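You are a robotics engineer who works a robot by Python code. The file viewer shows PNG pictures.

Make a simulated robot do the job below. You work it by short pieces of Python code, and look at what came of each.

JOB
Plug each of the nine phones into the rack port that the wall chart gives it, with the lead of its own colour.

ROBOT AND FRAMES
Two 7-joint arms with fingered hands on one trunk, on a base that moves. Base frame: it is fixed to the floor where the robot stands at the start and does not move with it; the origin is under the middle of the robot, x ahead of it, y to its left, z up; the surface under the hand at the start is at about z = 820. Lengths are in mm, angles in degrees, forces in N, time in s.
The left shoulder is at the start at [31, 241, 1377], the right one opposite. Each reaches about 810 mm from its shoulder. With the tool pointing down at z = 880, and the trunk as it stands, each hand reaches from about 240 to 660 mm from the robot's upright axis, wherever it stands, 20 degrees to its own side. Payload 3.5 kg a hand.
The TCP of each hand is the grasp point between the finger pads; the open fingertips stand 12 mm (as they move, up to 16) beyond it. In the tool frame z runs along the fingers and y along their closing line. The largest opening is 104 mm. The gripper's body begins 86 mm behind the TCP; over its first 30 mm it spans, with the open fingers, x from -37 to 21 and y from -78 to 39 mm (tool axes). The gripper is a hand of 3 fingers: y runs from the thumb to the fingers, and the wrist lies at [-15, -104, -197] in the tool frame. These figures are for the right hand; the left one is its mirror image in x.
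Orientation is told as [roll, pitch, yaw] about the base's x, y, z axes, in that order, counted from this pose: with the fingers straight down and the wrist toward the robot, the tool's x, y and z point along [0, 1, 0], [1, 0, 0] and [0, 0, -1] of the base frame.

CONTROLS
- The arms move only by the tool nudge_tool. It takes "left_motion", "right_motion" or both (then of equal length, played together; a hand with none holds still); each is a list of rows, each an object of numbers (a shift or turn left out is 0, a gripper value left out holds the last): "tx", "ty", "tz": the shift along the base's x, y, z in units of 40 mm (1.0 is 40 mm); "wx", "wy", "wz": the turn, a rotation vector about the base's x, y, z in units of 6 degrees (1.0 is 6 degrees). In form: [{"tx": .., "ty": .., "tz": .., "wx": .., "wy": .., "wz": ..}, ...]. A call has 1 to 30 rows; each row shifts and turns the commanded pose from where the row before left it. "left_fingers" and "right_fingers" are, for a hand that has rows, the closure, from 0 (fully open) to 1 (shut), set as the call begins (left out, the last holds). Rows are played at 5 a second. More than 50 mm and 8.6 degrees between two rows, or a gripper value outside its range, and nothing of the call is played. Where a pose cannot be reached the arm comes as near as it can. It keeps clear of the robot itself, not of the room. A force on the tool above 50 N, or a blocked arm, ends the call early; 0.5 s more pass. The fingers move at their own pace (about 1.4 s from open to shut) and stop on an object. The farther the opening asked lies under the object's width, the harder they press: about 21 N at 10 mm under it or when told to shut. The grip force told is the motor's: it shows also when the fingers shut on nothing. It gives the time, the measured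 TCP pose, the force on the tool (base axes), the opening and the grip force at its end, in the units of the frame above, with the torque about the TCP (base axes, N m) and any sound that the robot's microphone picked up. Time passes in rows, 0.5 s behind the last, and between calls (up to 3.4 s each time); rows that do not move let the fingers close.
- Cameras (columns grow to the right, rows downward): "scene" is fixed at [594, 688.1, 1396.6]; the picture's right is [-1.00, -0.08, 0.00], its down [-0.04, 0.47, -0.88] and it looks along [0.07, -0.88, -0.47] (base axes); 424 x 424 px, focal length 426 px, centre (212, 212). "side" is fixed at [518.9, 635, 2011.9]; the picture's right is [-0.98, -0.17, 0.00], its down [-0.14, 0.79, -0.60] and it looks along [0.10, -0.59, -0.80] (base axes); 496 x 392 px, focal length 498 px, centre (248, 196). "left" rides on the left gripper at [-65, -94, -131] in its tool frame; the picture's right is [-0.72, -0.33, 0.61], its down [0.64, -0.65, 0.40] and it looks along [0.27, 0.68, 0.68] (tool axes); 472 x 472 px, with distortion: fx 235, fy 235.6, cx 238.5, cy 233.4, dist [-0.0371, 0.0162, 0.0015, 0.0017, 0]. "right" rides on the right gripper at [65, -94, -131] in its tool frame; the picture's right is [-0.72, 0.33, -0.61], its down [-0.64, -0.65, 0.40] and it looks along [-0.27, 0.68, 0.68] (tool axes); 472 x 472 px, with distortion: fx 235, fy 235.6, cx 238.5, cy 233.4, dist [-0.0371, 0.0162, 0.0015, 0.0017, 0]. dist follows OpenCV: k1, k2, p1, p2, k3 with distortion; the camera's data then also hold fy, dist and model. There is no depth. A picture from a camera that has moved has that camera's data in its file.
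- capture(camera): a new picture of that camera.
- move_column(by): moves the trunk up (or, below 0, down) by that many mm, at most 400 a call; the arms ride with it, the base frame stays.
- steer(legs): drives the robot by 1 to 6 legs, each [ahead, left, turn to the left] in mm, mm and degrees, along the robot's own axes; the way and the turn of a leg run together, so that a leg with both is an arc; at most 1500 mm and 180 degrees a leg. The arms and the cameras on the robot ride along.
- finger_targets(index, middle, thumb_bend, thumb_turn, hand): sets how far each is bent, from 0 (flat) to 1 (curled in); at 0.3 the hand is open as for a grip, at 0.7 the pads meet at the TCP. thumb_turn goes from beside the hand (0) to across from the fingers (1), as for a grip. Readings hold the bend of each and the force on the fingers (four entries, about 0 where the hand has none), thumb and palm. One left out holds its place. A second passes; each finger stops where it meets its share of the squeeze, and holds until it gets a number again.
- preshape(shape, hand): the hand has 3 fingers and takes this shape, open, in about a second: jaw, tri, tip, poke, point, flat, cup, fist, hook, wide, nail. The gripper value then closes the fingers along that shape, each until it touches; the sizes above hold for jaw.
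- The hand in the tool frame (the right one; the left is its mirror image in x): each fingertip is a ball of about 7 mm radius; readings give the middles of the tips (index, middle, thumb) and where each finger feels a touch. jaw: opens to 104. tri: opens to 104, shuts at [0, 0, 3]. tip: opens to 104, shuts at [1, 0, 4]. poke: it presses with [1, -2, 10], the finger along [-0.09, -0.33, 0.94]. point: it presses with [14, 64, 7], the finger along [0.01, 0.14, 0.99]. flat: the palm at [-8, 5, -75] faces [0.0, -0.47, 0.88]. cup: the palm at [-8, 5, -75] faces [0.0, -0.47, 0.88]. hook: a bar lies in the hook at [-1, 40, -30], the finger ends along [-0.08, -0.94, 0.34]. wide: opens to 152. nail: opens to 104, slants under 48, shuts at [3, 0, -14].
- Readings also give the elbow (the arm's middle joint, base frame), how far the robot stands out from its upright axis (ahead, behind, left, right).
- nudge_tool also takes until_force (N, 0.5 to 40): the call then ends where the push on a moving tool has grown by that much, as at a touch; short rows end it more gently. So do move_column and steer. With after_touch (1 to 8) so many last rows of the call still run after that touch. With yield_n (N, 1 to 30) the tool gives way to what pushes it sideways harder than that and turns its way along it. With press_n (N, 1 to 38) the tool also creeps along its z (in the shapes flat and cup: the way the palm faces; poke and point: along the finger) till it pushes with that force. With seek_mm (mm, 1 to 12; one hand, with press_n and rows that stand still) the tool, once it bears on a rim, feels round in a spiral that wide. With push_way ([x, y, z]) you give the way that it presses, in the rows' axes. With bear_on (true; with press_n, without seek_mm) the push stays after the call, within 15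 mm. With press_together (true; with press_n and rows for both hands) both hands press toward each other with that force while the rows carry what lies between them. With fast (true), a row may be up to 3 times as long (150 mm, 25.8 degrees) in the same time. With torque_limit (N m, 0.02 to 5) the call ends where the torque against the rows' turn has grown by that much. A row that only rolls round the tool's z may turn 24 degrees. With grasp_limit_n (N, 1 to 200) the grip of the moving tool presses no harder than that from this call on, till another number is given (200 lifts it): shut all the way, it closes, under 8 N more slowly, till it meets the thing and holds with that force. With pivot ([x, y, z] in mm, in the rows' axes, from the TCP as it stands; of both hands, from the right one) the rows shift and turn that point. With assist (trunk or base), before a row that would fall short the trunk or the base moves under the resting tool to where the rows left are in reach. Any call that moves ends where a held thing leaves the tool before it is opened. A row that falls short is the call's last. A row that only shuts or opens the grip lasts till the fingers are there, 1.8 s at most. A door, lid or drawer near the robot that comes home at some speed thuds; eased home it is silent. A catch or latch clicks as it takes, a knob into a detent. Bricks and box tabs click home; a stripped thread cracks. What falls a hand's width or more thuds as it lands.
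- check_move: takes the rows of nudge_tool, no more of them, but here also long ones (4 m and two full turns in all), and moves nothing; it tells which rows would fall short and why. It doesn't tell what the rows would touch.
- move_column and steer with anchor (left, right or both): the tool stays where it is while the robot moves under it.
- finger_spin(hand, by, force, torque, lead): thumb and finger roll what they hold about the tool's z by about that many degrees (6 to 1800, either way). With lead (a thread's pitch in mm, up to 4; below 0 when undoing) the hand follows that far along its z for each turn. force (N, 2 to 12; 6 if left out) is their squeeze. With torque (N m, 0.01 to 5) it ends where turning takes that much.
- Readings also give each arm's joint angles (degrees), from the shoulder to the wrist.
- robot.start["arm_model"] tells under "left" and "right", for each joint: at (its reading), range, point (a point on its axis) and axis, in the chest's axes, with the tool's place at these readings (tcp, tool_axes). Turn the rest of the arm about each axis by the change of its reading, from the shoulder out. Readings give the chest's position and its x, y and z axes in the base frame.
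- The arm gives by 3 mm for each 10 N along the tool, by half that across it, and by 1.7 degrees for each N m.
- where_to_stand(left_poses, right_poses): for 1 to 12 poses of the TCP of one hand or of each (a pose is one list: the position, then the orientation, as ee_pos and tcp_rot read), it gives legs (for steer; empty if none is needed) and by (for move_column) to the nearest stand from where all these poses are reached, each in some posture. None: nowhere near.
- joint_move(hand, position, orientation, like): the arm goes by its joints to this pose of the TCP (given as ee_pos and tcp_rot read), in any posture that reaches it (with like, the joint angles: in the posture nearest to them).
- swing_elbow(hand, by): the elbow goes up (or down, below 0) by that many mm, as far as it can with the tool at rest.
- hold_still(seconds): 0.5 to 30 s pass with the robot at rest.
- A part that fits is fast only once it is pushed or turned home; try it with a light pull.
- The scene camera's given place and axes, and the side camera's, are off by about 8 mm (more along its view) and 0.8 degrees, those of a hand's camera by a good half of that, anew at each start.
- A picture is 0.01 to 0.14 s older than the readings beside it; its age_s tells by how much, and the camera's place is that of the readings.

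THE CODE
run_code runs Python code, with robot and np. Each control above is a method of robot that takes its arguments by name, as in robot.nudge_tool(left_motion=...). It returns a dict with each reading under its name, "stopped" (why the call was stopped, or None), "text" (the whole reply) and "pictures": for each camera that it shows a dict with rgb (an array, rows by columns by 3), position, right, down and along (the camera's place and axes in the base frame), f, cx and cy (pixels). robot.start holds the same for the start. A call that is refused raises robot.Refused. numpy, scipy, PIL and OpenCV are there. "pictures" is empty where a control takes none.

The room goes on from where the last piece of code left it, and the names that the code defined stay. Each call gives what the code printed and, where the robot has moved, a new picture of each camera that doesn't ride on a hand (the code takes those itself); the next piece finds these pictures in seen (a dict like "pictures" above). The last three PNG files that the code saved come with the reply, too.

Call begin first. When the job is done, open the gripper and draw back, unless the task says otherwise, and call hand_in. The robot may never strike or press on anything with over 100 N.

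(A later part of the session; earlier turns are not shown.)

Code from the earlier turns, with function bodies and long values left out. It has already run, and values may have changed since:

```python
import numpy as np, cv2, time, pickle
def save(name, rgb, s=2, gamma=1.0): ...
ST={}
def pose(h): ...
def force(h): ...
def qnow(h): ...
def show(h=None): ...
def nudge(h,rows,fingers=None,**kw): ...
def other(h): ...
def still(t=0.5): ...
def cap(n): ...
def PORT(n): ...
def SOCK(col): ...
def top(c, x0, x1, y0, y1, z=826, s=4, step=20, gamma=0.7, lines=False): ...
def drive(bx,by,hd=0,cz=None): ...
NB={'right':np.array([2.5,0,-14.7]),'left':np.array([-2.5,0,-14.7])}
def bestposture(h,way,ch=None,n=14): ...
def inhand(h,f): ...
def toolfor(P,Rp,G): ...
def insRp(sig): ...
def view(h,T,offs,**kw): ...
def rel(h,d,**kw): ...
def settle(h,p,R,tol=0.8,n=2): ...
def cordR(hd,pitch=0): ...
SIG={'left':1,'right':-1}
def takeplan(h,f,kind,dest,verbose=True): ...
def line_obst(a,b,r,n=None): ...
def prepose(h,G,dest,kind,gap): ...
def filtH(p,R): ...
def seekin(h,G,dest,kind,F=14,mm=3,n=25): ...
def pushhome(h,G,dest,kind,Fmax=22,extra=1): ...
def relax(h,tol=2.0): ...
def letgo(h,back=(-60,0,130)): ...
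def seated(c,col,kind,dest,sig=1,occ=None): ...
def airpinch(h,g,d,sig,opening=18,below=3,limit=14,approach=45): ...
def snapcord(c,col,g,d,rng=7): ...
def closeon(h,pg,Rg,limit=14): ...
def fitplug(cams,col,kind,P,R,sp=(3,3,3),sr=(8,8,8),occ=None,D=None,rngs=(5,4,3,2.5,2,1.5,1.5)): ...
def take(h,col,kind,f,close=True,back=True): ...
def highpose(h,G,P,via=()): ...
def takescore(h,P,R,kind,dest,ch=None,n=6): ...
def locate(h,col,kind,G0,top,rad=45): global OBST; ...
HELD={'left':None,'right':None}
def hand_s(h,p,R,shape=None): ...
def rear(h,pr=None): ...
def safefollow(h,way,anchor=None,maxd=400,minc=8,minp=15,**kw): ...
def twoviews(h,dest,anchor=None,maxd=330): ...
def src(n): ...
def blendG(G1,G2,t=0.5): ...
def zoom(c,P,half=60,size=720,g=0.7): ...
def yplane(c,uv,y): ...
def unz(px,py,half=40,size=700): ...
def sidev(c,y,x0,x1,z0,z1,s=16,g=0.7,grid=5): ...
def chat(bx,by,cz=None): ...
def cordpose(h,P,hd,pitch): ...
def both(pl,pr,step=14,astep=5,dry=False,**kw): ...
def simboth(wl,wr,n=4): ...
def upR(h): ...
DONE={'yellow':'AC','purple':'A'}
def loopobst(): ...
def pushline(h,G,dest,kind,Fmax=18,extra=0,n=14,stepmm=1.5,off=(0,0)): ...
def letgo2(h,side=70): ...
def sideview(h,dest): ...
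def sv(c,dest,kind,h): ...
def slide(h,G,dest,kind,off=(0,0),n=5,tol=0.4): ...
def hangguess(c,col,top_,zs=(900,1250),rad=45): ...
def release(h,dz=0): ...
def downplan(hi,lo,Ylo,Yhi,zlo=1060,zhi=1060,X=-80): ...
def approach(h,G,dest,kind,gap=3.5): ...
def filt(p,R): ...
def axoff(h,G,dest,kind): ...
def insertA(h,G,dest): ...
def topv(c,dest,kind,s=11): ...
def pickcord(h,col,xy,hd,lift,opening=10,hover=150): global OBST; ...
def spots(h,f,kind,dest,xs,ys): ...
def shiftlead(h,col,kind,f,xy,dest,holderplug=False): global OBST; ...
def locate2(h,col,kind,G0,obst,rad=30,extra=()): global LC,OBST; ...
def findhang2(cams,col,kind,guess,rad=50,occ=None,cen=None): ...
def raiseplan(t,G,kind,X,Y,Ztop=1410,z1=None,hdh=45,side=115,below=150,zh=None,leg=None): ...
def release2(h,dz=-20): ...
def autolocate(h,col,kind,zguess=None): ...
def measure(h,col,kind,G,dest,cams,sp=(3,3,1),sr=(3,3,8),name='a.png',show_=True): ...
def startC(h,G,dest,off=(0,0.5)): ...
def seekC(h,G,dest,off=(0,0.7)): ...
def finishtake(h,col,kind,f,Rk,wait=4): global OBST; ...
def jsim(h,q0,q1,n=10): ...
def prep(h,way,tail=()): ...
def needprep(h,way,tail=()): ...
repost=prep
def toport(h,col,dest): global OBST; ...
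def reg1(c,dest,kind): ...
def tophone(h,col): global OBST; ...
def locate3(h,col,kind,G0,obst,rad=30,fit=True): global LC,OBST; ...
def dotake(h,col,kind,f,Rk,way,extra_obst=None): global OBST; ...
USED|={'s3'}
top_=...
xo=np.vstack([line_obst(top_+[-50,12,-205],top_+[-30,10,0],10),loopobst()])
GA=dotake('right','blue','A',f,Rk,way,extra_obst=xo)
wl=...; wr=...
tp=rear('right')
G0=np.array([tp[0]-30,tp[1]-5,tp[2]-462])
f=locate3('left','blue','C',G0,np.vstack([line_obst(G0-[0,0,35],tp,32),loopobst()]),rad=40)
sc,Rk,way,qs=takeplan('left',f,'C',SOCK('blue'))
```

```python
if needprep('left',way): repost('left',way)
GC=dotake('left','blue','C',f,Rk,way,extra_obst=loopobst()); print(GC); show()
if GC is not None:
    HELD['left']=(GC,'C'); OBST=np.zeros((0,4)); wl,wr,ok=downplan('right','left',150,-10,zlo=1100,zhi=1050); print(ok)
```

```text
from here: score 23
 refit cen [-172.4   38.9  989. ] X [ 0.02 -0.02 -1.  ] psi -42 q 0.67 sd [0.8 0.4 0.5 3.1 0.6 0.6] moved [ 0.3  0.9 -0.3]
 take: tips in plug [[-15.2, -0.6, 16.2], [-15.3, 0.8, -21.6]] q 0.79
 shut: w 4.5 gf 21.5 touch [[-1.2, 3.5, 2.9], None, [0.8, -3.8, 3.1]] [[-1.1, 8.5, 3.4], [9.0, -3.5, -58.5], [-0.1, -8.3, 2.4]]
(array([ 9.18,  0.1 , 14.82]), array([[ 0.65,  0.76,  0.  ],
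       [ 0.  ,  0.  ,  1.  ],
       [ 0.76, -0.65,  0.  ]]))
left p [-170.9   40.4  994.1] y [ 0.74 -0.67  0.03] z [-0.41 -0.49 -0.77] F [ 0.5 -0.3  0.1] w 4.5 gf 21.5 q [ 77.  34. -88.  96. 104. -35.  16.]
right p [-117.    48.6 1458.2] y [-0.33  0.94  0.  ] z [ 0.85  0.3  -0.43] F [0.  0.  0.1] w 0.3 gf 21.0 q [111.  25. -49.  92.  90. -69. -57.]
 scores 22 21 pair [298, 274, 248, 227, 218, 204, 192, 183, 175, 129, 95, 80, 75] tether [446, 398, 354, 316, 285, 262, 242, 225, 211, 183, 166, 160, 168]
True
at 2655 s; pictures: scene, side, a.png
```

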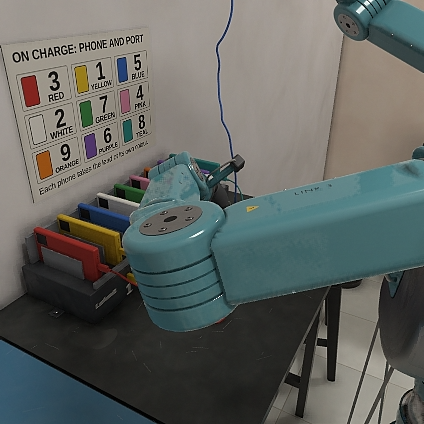

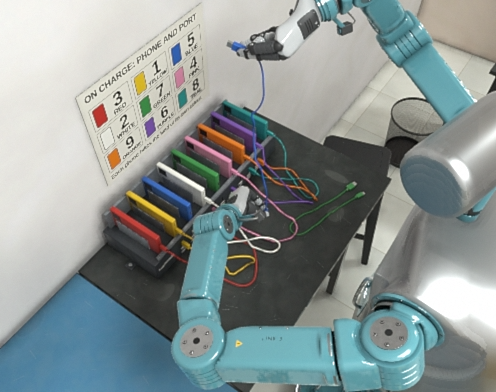

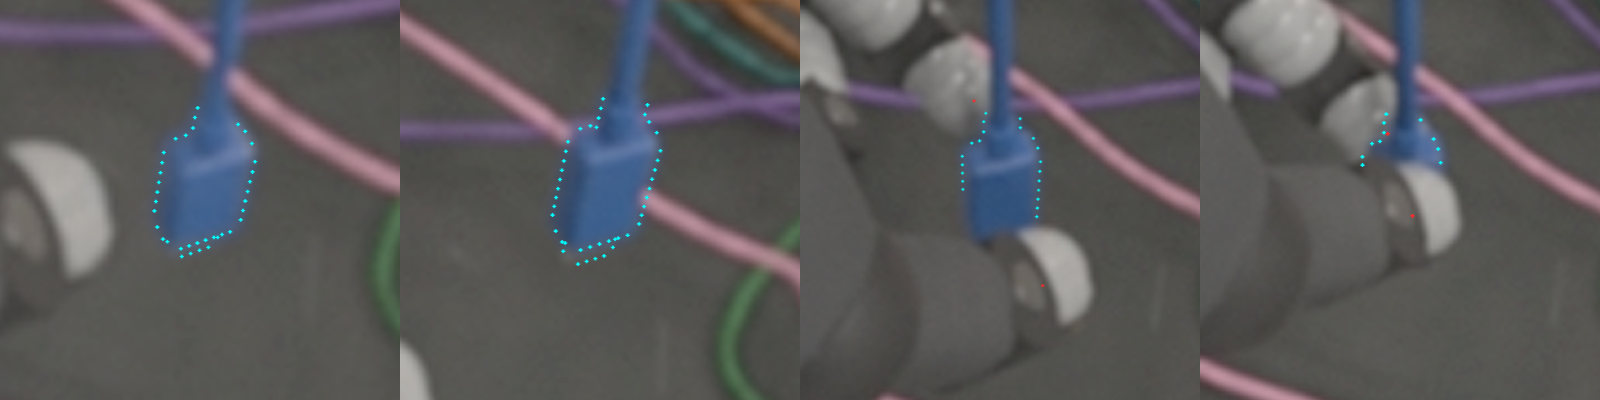

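```python
code='''
def toport(h,col,dest,dy=0):
    global OBST
    G=HELD[h][0]; o=other(h); Ri=insRp(SIG[h]); OBST=np.zeros((0,4))
    way=[toolfor(dest+[-65,dy,110],Ri,G),toolfor(dest+[-50,dy,45],Ri,G),prepose(h,G,dest,'A',14)]
    r=safefollow(h,way,minc=3,step=8,until_force=5)
    if r['stopped']: return None,None
    print(settle(h,*way[-1]),force(h).round(1))
    OBST=loopobst(); cams=twoviews(o,dest,anchor=rear(h)); print(len(cams))
    return measure(h,col,'A',G,dest,cams)
'''
open('lib49.py','w').write(code); exec(code)
dest=PORT(5)
for a,b in zip(wl,wr): both(a,b,step=14,astep=5)
print(ST['right_fingertips'])
f,cs=toport('right','blue',dest,dy=8)
```

```text
[[1.9, 5.5, 4.4], [-9.0, -2.7, -58.8], [-0.6, -11.2, 2.7]]
[ 0.1  1.5 -0.2] [-0.6  1.1 -0.4]
2
  register n 5 med 0.43 shift [-0.2 -0.8 -0.3] [-0.    0.01  0.05]
  reg1 0.84 [ 0.1  0.1 -0.1]
  register n 3 med 0.20 shift [-1.3 -0.4  0. ] [-0.08  0.05  0.04]
  reg1 0.84 [-0.1 -0.1  0. ]
  cen [-36.2   0.7 867.9] head -2.4 pitch -0.4 roll -91.1 q 0.70 sd [0.4 0.5 0.4 2.5 1.7 2.7] tip-dest [-10.    1.8  -0.1] balls [[-18.8, 1.3, 6.6], [-17.4, -1.4, -9.8]]
at 2682 s; pictures: scene, side, a.png
```

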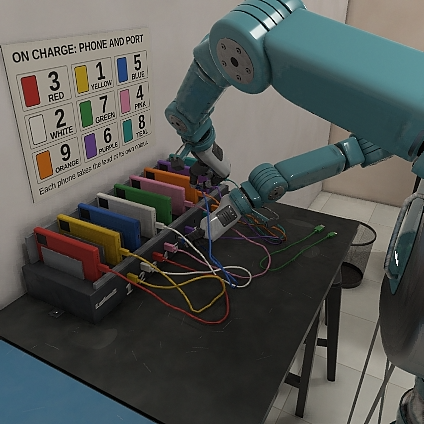

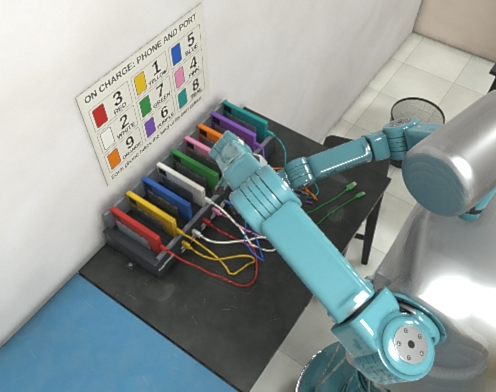

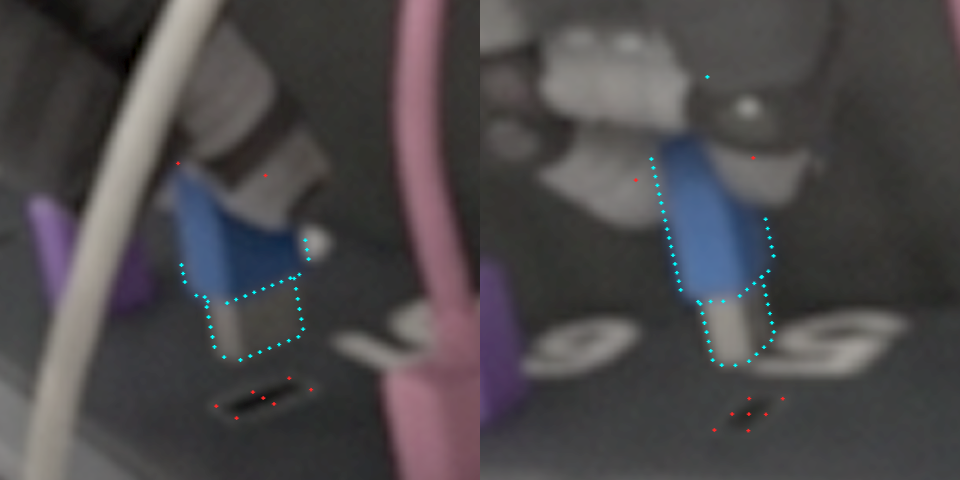

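```python
GA=inhand('right',f); HELD['right']=(GA,'A')
print(insertA('right',GA,dest))
save('a.png',zoom(cap('left'),dest,50,500),1)
```

```text
at [-3.3 -0.1 -0. ]
 touch: [ 0.6 -0.3  2.2] [-1.8  0.2  0.2] stopped 
 seek: [6.5 1.5 2.6] [-8.4 -1.2 -0.4] heard None | None | {}
    [5.4, 1.5, 0.9] [-10.9, -2.0, 0.8] 
    [6.4, 1.5, 1.3] [-13.0, -2.0, 1.1] 
    [6.9, 1.3, 0.8] [-14.9, -1.4, 1.2] 
    [7.6, 1.5, -1.1] [-17.0, -0.6, 2.5] 
    [9.6, 2.9, -0.0] [-15.3, -1.2, 2.6] 
    [11.8, 0.6, -1.0] [-14.7, -0.3, 2.5] snap
True
at 2712 s; pictures: scene, side, a.png
```

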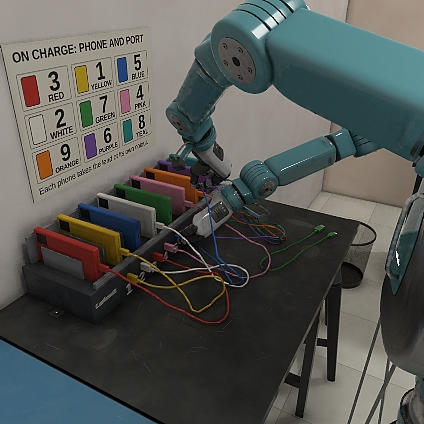

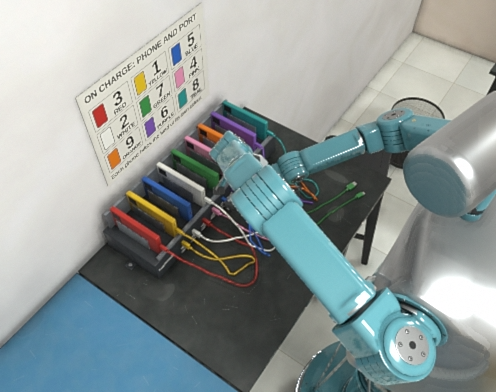

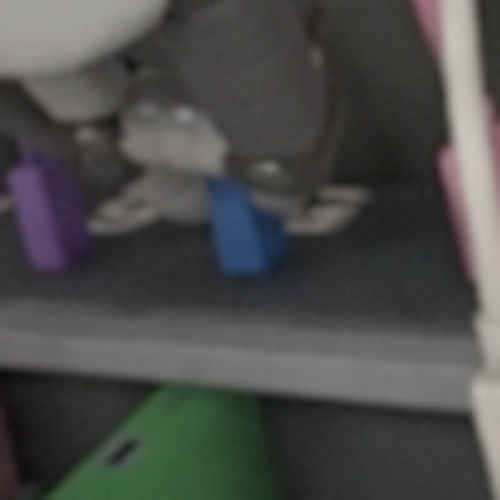

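```python
print(relax('right')); OBST=np.zeros((0,4)); Ri=insRp(1); print(pose('left')[0])
c0=cap('left')
way=[(pose('left')[0]+[-10,40,70],pose('left')[1]),toolfor(np.array([-85,120,1100.]),Ri,GC)]
safefollow('left',way,minp=8,step=10); still(0.5)
save('a.png',np.hstack([cap('left')['rgb'],cap('right')['rgb']]),1.7)
```

```text
[-0.3  1.6  2.1]
[ -48.92  -29.14 1004.2 ]
at 2719 s; pictures: scene, side, a.png
```

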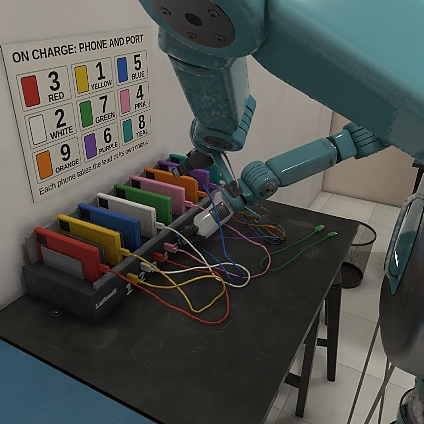

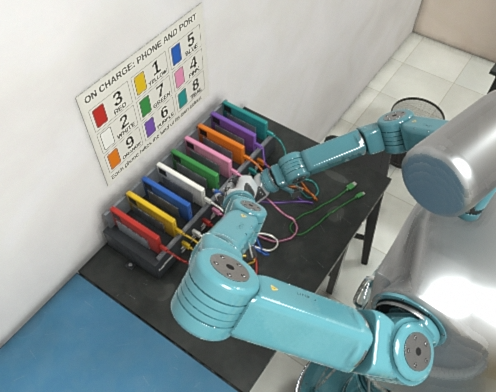

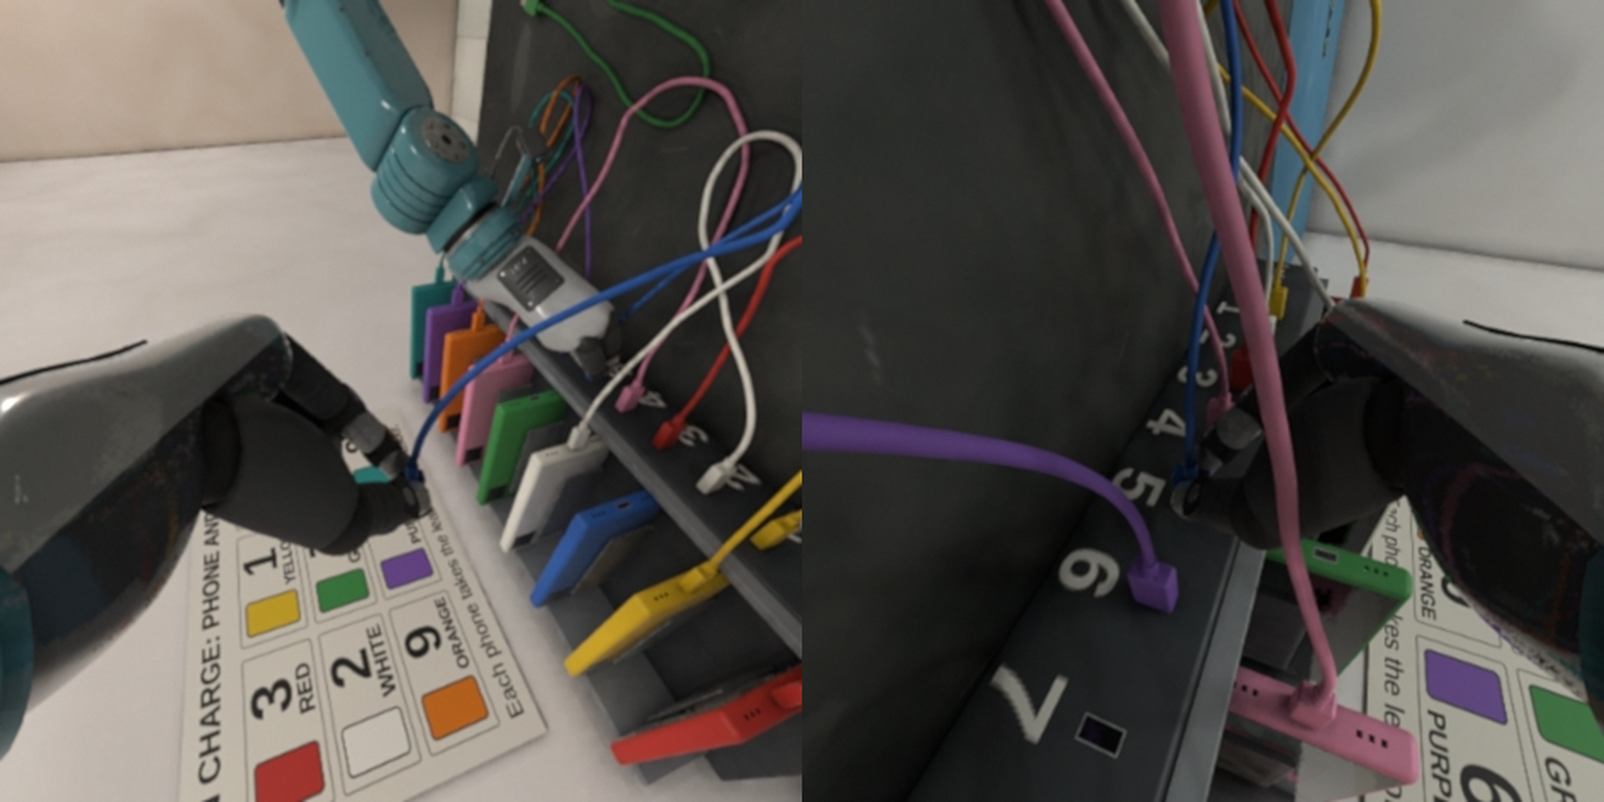

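```python
nudge('right',[{}]*3,fingers=0.82); r=rel('right',[-12,0,40],step=7,until_force=3); r=rel('right',[-20,0,95],step=10,until_force=3); print(r['stopped']); rel('right',[-10,-80,30],step=20); HELD['right']=None
USED|={'p4','d4'}; DONE['blue']='A'
dest=SOCK('blue'); f,cs=tophone('left','blue')
```

```text
None
[ 0.1 -1.   0.5]
2
  register n 2 med 0.67 shift [-0.2  1.7 -0.3] [-0.03 -0.02 -0.01]
  reg1 0.75 [ 0. -0. -0.]
  register: only 1
  reg1 0.9 [-0.4  2.7  1.1]
  cen [-22.1 118.4 928.4] head -0.1 pitch 1.3 roll 89.7 q 0.70 sd [0.3 0.4 0.3 4.3 2.1 2.7] tip-dest [-11.5   0.3  -1.1] balls [[-15.8, 1.7, 7.7], [-15.6, 1.6, -7.0]]
at 2741 s; pictures: scene, side, a.png
```

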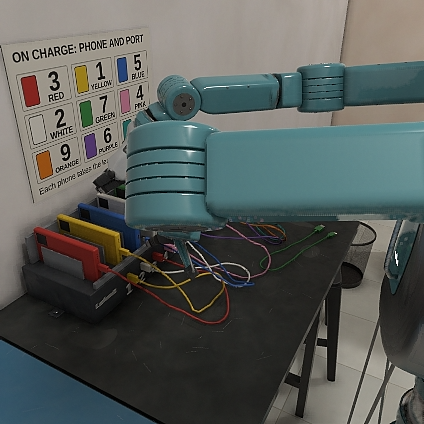

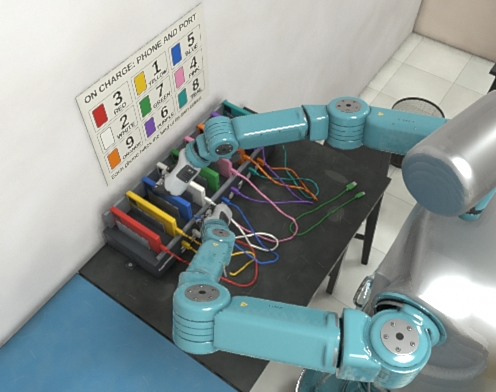

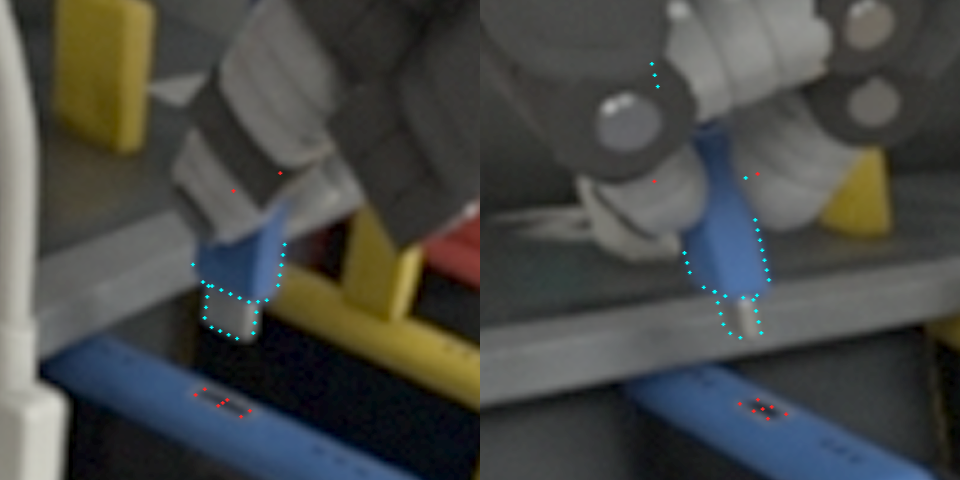

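```python
GC=inhand('left',f); HELD['left']=(GC,'C'); startC('left',GC,dest,off=(0,0.4))
```

```text
at [-4.1 -1.1 -0.5]
 touch: [ 1.8 -1.9  0.5] [-0.5 -0.1 -0.5] stopped 
    [2.2, -1.8, 0.1] [-3.9, 0.3, 0.5] 
    [2.6, -1.1, -1.2] [-6.4, 0.5, 0.2]
at 2751 s; pictures: scene, side, a.png
```

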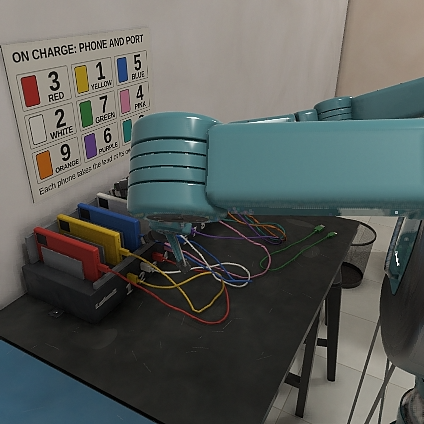

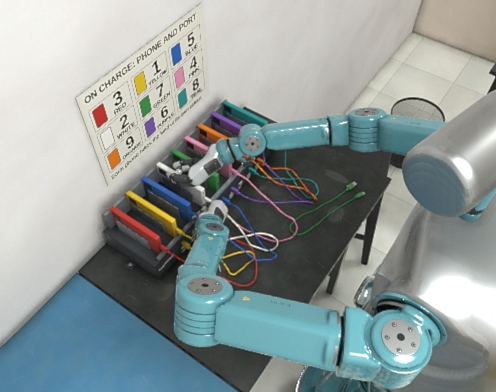

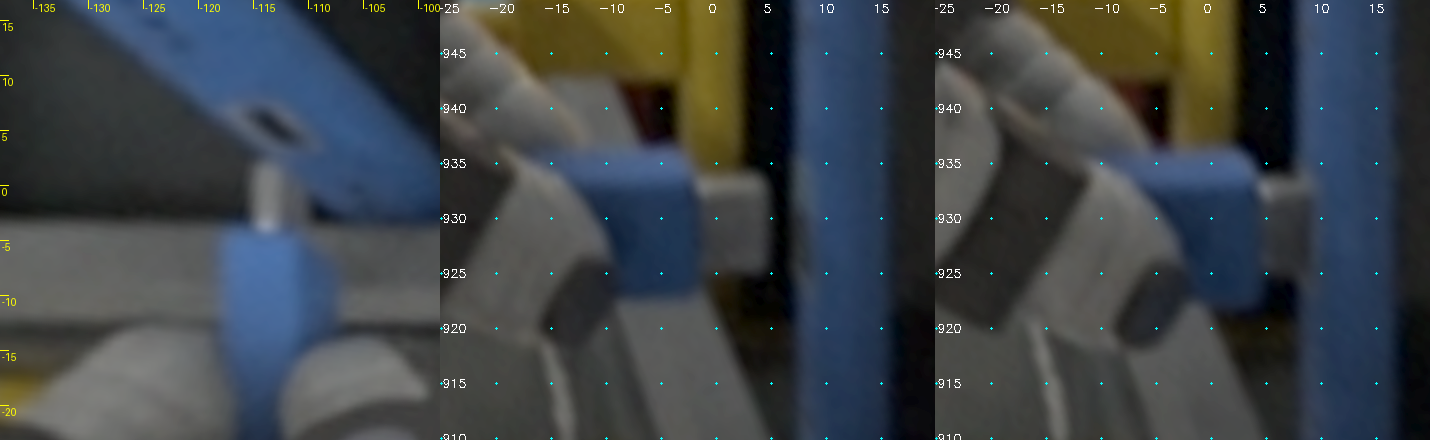

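```python
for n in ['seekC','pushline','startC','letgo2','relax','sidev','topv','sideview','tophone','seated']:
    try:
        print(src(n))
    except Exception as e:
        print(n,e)
print(pose('left'),pose('right'),dest,GC)
```

```text
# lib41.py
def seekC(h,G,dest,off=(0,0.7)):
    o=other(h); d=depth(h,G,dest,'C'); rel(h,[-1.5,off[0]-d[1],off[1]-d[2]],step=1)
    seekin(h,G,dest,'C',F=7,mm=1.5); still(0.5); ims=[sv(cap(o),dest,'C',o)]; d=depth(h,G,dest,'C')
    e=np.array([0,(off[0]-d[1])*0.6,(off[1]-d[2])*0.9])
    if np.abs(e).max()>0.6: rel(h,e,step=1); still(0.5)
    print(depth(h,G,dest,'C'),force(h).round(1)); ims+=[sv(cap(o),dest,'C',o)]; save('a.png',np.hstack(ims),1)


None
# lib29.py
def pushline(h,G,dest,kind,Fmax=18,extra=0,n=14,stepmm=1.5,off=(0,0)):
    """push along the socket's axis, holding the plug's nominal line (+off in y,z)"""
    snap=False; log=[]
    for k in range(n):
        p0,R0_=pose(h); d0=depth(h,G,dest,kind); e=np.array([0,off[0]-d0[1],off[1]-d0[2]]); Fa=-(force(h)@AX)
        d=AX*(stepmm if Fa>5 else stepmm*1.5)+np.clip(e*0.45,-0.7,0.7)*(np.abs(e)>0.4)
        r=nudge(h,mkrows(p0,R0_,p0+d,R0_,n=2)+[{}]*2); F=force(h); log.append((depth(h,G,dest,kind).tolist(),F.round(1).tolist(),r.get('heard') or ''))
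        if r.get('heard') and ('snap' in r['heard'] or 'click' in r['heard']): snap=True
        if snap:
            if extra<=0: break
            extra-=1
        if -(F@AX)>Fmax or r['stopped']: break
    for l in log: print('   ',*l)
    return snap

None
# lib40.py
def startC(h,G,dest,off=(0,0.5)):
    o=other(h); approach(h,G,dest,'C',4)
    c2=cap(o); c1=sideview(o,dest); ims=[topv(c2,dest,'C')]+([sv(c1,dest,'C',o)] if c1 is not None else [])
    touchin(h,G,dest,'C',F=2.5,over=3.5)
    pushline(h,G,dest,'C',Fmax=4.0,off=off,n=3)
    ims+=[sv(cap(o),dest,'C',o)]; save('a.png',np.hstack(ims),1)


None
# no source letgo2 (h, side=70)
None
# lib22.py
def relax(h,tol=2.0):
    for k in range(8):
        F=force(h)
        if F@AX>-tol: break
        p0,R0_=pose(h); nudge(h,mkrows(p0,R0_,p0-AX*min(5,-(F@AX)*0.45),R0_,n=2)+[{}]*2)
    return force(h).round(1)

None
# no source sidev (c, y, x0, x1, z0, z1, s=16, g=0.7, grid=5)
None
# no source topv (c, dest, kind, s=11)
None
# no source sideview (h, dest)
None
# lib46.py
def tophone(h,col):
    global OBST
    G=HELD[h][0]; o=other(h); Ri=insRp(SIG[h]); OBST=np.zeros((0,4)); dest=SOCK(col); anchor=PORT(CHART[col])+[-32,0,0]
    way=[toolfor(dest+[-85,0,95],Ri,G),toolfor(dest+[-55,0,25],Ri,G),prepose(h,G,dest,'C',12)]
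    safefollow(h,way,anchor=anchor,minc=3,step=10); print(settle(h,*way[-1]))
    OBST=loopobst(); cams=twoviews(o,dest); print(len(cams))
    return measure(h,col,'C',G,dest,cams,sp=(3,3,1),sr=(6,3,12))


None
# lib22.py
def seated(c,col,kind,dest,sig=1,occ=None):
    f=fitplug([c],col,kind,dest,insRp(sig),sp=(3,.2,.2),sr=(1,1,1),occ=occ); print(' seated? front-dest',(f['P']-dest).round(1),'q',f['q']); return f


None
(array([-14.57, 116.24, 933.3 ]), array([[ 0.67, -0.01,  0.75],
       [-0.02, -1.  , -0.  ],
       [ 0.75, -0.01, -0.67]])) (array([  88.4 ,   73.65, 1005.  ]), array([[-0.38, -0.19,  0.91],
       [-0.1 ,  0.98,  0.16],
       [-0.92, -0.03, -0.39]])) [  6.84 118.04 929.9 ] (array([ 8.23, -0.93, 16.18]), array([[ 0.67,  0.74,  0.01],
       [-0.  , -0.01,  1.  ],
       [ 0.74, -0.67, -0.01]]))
at 2751 s; pictures: none, as the robot has not moved
```

```python
seekC('left',GC,dest,off=(0.3,0.5))
```

```text
seek: [4.5 0.8 1.3] [-4.8  0.3  1.1] heard None | None | {}
[4.7 0.7 1.2] [-3.9 -1.1  0.6]
at 2770 s; pictures: scene, side, a.png
```

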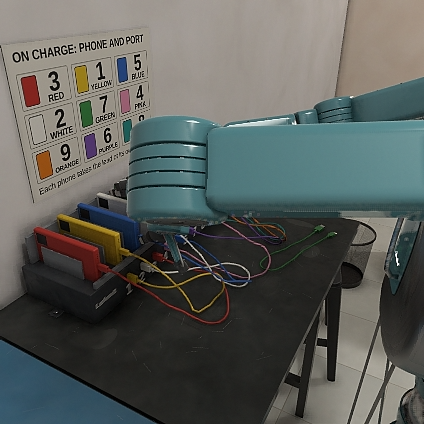

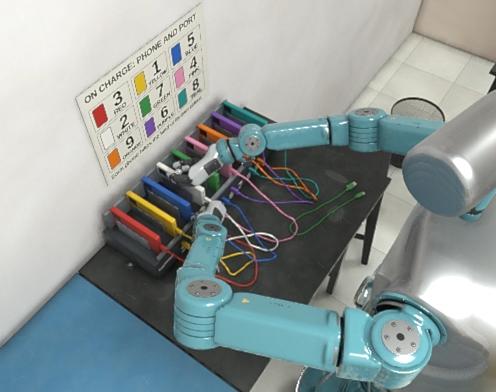

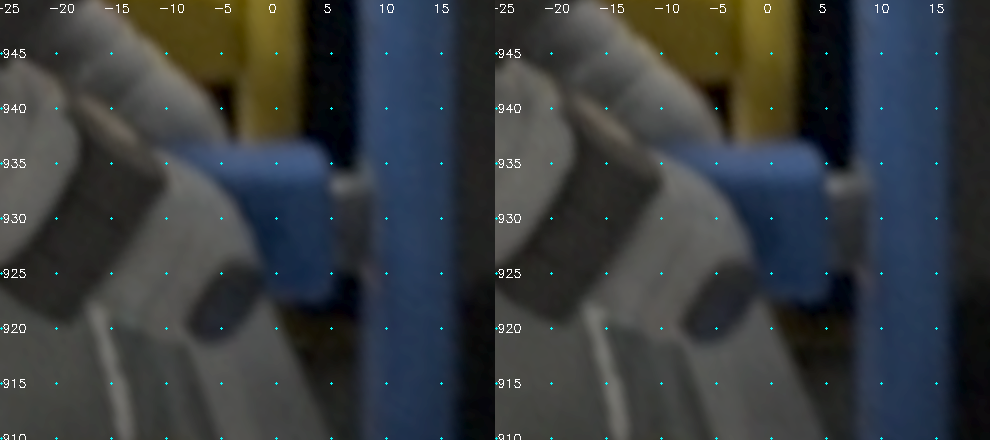

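```python
sn=pushline('left',GC,dest,'C',Fmax=16,off=(0.5,0.8),n=10); print(sn)
still(0.5); save('a.png',sv(cap('right'),dest,'C','right'),1)
```

```text
[3.9, 0.7, -0.4] [-7.4, -0.1, 1.6] 
    [4.8, 0.4, 0.1] [-9.5, -1.7, 1.2] 
    [5.3, 1.7, -0.1] [-10.4, -1.6, 0.7] 
    [9.0, 0.4, 1.1] [-9.5, -1.1, 0.1] snap
True
at 2774 s; pictures: scene, side, a.png
```

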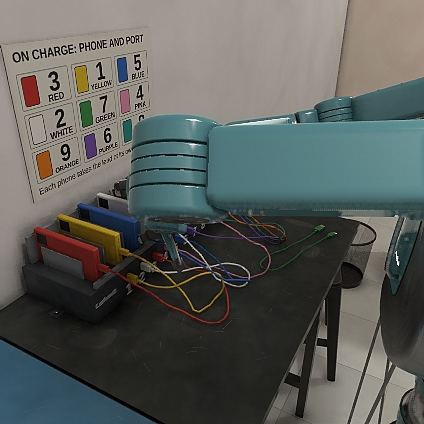

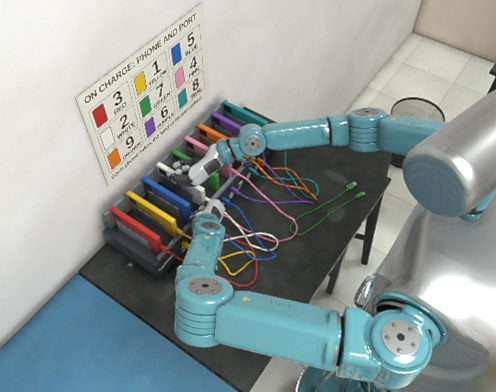

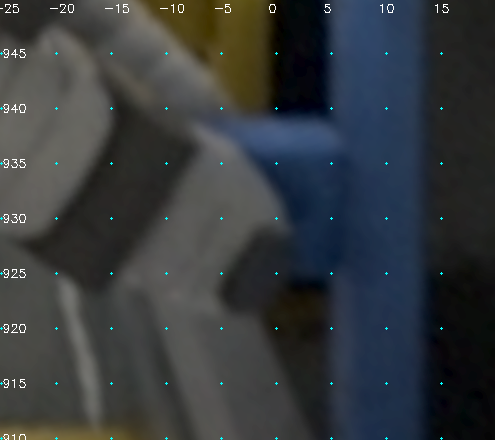

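```python
print(relax('left')); OBST=np.zeros((0,4)); rel('right',[-10,-30,70]); rel('right',[-120,-170,30]); letgo2('left',60); USED|={'s2'}; DONE['blue']='AC'
print(pose('left')[0],pose('right')[0],force('left'),force('right'))
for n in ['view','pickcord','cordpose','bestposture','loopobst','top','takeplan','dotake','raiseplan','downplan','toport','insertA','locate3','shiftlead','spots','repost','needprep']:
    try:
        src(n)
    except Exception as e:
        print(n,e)
```

```text
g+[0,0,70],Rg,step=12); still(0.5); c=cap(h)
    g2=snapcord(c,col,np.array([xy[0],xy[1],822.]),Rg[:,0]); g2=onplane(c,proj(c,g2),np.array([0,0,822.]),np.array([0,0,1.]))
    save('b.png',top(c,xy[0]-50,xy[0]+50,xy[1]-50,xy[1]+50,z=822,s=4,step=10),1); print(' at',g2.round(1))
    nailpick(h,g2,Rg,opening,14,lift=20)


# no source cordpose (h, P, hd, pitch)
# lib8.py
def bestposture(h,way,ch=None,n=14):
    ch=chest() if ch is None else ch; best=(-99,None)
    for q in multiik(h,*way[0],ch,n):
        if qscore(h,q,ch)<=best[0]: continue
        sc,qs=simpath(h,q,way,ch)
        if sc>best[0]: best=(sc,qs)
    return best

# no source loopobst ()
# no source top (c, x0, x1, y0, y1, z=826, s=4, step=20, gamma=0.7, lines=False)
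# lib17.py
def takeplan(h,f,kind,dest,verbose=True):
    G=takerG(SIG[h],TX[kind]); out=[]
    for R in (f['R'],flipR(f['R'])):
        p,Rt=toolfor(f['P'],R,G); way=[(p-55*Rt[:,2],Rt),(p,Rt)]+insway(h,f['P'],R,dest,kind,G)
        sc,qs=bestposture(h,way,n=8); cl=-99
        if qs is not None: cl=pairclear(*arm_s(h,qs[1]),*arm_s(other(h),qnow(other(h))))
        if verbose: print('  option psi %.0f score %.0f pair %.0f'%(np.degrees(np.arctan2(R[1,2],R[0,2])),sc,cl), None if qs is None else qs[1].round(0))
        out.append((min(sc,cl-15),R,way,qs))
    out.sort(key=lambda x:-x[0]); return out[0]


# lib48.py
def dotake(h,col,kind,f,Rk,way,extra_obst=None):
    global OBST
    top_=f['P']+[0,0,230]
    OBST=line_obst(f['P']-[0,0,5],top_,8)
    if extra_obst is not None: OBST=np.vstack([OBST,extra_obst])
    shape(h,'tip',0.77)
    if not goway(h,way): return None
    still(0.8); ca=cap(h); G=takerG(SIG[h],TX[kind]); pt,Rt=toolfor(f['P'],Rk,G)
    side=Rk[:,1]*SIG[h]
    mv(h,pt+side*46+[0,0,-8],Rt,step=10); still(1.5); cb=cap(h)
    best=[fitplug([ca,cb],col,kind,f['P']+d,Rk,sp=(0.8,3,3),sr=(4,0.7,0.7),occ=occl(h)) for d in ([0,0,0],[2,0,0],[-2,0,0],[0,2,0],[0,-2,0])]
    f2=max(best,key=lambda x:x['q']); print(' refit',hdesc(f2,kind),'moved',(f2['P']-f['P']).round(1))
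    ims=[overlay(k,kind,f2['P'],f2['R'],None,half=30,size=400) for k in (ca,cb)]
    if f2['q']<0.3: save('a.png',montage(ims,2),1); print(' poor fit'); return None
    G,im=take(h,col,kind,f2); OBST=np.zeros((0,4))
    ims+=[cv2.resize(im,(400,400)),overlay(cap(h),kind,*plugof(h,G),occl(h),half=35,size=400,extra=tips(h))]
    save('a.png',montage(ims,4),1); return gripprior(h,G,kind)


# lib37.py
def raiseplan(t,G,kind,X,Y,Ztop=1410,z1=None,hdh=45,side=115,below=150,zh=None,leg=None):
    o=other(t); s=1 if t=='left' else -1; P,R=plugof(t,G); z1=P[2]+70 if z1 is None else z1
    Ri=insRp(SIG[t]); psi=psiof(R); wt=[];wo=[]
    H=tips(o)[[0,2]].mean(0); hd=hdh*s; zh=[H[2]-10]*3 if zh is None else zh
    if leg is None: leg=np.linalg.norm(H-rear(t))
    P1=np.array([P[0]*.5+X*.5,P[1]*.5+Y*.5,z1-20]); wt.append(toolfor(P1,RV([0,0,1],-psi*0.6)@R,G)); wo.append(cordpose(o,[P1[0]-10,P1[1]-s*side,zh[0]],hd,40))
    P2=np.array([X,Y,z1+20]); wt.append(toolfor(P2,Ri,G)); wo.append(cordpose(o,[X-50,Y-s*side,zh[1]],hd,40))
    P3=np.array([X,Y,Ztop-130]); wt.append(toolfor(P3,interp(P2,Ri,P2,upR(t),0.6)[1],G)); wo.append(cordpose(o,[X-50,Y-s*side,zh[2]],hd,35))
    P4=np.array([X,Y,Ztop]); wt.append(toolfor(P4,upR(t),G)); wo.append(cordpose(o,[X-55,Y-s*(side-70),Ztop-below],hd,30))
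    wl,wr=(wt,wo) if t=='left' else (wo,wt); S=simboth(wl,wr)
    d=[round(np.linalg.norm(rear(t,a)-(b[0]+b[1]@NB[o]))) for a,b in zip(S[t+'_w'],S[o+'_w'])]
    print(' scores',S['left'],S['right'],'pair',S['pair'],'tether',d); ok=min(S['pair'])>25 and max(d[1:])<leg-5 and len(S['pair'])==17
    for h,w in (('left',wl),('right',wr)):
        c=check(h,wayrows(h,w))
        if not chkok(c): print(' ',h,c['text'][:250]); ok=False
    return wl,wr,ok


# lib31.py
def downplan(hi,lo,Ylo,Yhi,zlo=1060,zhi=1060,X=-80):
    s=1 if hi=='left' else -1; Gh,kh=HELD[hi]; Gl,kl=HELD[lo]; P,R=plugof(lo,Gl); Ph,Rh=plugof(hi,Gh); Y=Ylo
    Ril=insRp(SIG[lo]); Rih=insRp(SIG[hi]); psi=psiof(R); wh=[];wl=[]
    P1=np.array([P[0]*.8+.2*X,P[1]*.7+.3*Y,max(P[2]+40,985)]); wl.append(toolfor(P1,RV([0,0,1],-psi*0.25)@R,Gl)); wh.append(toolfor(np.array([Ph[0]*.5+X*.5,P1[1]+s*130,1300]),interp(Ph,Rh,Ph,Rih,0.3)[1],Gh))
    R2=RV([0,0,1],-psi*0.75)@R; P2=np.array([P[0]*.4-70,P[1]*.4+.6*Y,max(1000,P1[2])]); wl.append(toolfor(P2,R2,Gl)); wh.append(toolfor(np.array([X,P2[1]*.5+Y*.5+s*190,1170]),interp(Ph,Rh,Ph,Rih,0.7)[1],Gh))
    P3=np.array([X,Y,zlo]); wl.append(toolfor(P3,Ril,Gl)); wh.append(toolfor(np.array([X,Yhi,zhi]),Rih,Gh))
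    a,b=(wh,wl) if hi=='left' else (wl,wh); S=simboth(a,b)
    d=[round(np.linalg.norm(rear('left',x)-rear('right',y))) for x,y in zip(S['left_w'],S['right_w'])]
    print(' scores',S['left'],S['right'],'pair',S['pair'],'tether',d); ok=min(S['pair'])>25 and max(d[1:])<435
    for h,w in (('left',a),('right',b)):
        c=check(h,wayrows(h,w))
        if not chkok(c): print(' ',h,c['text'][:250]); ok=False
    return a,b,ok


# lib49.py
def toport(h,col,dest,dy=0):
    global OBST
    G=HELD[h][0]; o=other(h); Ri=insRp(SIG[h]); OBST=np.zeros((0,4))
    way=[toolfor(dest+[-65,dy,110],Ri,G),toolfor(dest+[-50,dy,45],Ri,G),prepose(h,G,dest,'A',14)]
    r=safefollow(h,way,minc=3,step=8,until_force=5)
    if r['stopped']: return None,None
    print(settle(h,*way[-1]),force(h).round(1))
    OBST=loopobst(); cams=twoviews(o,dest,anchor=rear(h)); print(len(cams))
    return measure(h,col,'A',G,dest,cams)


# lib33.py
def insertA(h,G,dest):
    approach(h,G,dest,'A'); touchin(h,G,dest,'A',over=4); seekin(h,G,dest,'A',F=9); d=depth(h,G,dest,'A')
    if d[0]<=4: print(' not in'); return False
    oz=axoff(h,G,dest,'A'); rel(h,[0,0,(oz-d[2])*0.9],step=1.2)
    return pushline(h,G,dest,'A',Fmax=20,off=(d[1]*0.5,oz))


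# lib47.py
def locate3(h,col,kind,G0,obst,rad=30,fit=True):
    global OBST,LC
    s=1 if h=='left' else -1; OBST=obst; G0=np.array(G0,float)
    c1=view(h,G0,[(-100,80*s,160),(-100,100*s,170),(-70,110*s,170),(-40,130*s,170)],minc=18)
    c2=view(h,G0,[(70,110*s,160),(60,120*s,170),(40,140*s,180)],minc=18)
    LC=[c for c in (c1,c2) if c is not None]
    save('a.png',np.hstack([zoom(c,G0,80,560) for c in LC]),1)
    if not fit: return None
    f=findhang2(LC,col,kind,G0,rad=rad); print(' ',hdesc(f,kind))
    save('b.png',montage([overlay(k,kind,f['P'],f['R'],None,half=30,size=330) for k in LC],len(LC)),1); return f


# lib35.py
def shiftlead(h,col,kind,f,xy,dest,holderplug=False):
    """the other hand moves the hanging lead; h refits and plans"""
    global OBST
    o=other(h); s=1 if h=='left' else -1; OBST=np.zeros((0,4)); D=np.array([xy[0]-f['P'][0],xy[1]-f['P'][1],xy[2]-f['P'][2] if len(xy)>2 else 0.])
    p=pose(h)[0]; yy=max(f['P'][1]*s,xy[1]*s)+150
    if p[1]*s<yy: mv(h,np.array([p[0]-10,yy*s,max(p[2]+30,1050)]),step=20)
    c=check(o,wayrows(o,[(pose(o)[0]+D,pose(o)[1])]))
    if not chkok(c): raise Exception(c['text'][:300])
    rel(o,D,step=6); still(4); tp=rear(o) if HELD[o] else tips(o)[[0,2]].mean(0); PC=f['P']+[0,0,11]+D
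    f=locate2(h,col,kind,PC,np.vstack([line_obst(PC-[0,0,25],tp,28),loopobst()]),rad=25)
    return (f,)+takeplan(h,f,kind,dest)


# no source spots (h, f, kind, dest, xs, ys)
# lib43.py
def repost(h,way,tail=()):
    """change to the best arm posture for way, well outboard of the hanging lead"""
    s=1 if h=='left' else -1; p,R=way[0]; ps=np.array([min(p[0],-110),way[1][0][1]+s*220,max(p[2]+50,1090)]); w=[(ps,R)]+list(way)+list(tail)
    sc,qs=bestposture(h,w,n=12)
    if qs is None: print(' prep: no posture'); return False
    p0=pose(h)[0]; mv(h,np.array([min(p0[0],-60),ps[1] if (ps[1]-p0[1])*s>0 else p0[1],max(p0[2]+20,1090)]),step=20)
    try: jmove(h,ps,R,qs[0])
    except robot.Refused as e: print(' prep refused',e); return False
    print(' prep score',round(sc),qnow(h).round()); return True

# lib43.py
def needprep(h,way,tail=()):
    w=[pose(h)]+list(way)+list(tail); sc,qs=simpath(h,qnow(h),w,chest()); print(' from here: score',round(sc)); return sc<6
at 2792 s; pictures: scene, side
```

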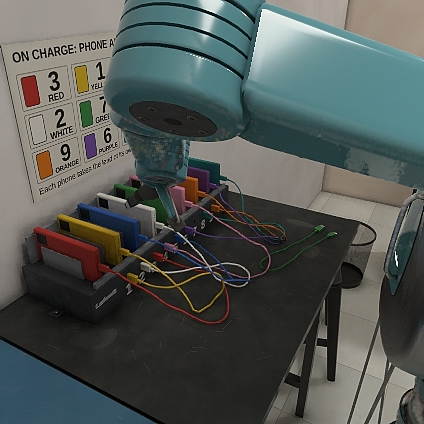

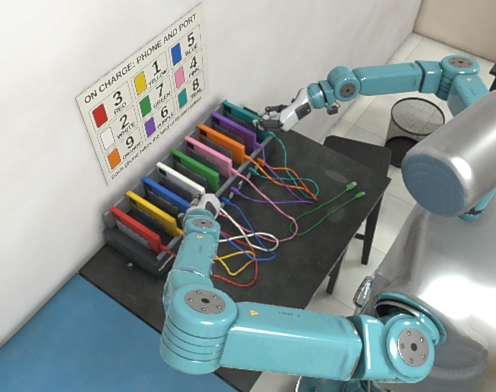

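```python
print(pose('left')[0],pose('right')[0],force('left'),force('right'),HELD,DONE,USED)
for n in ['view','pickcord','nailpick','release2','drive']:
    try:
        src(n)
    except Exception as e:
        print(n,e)
```

```text
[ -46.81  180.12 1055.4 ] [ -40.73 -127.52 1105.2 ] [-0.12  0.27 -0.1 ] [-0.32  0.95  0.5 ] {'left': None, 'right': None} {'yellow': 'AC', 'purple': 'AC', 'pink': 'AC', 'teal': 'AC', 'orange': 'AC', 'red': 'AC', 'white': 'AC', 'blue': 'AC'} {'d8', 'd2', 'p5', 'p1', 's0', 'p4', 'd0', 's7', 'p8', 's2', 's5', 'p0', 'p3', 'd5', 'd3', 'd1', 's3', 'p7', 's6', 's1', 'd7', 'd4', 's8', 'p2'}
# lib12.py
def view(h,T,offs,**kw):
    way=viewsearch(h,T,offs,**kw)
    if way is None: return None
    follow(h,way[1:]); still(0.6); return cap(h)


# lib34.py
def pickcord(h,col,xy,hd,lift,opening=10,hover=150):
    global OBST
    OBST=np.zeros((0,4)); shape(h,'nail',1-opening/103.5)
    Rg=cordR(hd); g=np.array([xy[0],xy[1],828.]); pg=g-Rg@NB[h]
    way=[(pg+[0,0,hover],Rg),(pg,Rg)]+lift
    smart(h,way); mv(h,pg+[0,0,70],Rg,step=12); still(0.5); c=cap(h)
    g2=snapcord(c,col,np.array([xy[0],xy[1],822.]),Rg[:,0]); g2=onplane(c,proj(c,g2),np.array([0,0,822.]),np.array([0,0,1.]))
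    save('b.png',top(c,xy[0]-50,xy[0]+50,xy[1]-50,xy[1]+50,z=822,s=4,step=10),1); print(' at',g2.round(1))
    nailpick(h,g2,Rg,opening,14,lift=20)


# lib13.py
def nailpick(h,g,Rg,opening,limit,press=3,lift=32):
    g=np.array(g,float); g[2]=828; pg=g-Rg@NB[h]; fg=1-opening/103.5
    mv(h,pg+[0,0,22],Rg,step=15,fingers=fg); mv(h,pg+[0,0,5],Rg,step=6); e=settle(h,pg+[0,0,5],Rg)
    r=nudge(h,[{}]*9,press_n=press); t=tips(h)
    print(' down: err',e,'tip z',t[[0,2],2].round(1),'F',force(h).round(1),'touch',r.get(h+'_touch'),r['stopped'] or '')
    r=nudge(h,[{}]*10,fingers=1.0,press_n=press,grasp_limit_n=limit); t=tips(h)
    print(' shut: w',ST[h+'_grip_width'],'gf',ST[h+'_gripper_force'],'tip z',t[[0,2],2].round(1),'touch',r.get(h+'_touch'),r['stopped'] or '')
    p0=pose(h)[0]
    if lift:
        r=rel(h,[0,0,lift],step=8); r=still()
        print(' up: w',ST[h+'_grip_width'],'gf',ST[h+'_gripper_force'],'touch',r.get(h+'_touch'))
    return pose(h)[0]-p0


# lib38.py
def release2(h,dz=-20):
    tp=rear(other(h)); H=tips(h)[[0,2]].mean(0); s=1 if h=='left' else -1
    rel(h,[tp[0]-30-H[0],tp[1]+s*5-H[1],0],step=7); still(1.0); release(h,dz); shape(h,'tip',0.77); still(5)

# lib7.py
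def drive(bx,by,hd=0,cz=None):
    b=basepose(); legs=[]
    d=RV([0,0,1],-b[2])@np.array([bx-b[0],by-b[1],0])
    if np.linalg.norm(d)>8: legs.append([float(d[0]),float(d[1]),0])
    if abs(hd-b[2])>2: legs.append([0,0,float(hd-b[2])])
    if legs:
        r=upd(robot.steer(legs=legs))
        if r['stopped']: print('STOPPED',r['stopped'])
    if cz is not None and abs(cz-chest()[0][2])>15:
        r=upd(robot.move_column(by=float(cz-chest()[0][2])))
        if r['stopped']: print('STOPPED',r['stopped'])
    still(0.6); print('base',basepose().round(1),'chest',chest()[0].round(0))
at 2792 s; pictures: none, as the robot has not moved
```

```python
OBST=np.zeros((0,4))
rel('left',[-50,30,70],step=15); rel('right',[-50,-60,30],step=15)
drive(-616,-130)
T=np.array([-240,-140,822.])
cL=view('left',T,[(0,0,320),(-40,20,320),(0,40,320),(20,60,320)],uvs=[(236,200),(200,160),(280,140),(236,120),(150,170)])
save('a.png',top(cL,-370,-20,-330,60,z=822,s=2.6),1)
```

```text
base [-619.6 -130.3    0.2] chest [-586. -130. 1260.]
at 2801 s; pictures: scene, side, a.png
```

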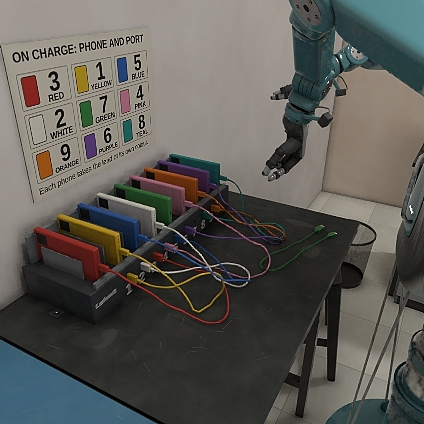

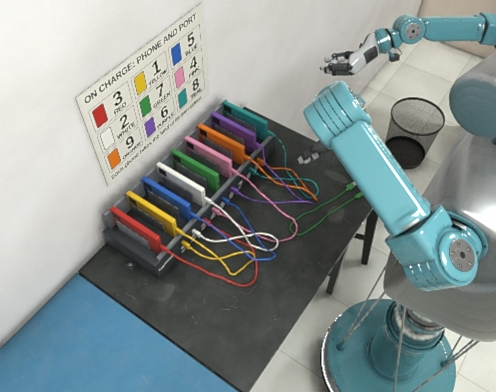

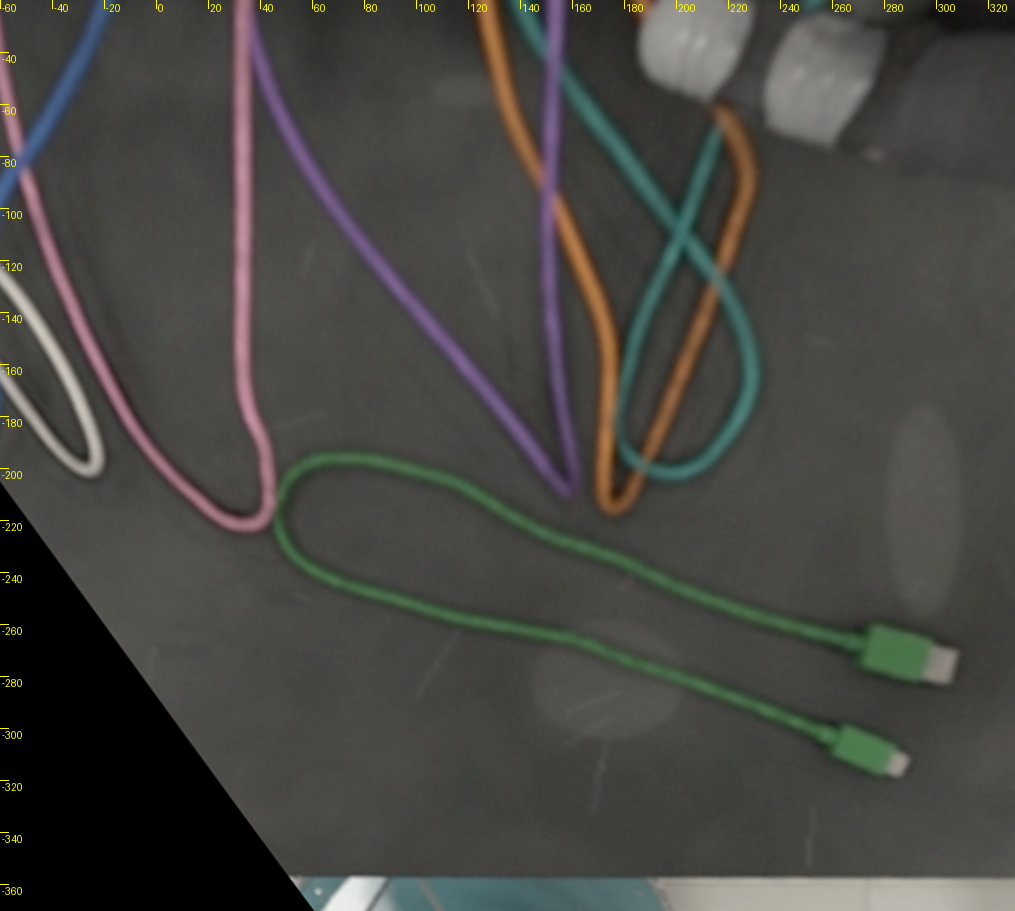

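```python
h='left'; xy=(-257,-120); hd=-11
lift=[cordpose(h,[-265,-135,900],hd,0),cordpose(h,[-265,-150,1030],-25,15),cordpose(h,[-245,-150,1180],-40,30),cordpose(h,[-200,-130,1320],-45,40),cordpose(h,[-150,-120,1345],-45,40)]
Rg=cordR(hd); g=np.array([xy[0],xy[1],828.]); pg=g-Rg@NB[h]
way=[(pg+[0,0,150],Rg),(pg,Rg)]+lift
sc,qs=bestposture(h,way); print(sc, None if qs is None else [q.round() for q in qs]); print(Rg.round(2), qnow(h).round(), pose('right')[0])
```

```text
-99 None
[[ 0.19  0.98  0.  ]
 [ 0.98 -0.19  0.  ]
 [ 0.    0.   -1.  ]] [ 126.  -11. -130.   94.  103.  -46.  -17.] [ -90.64 -374.64 1135.8 ]
at 2801 s; pictures: none, as the robot has not moved
```

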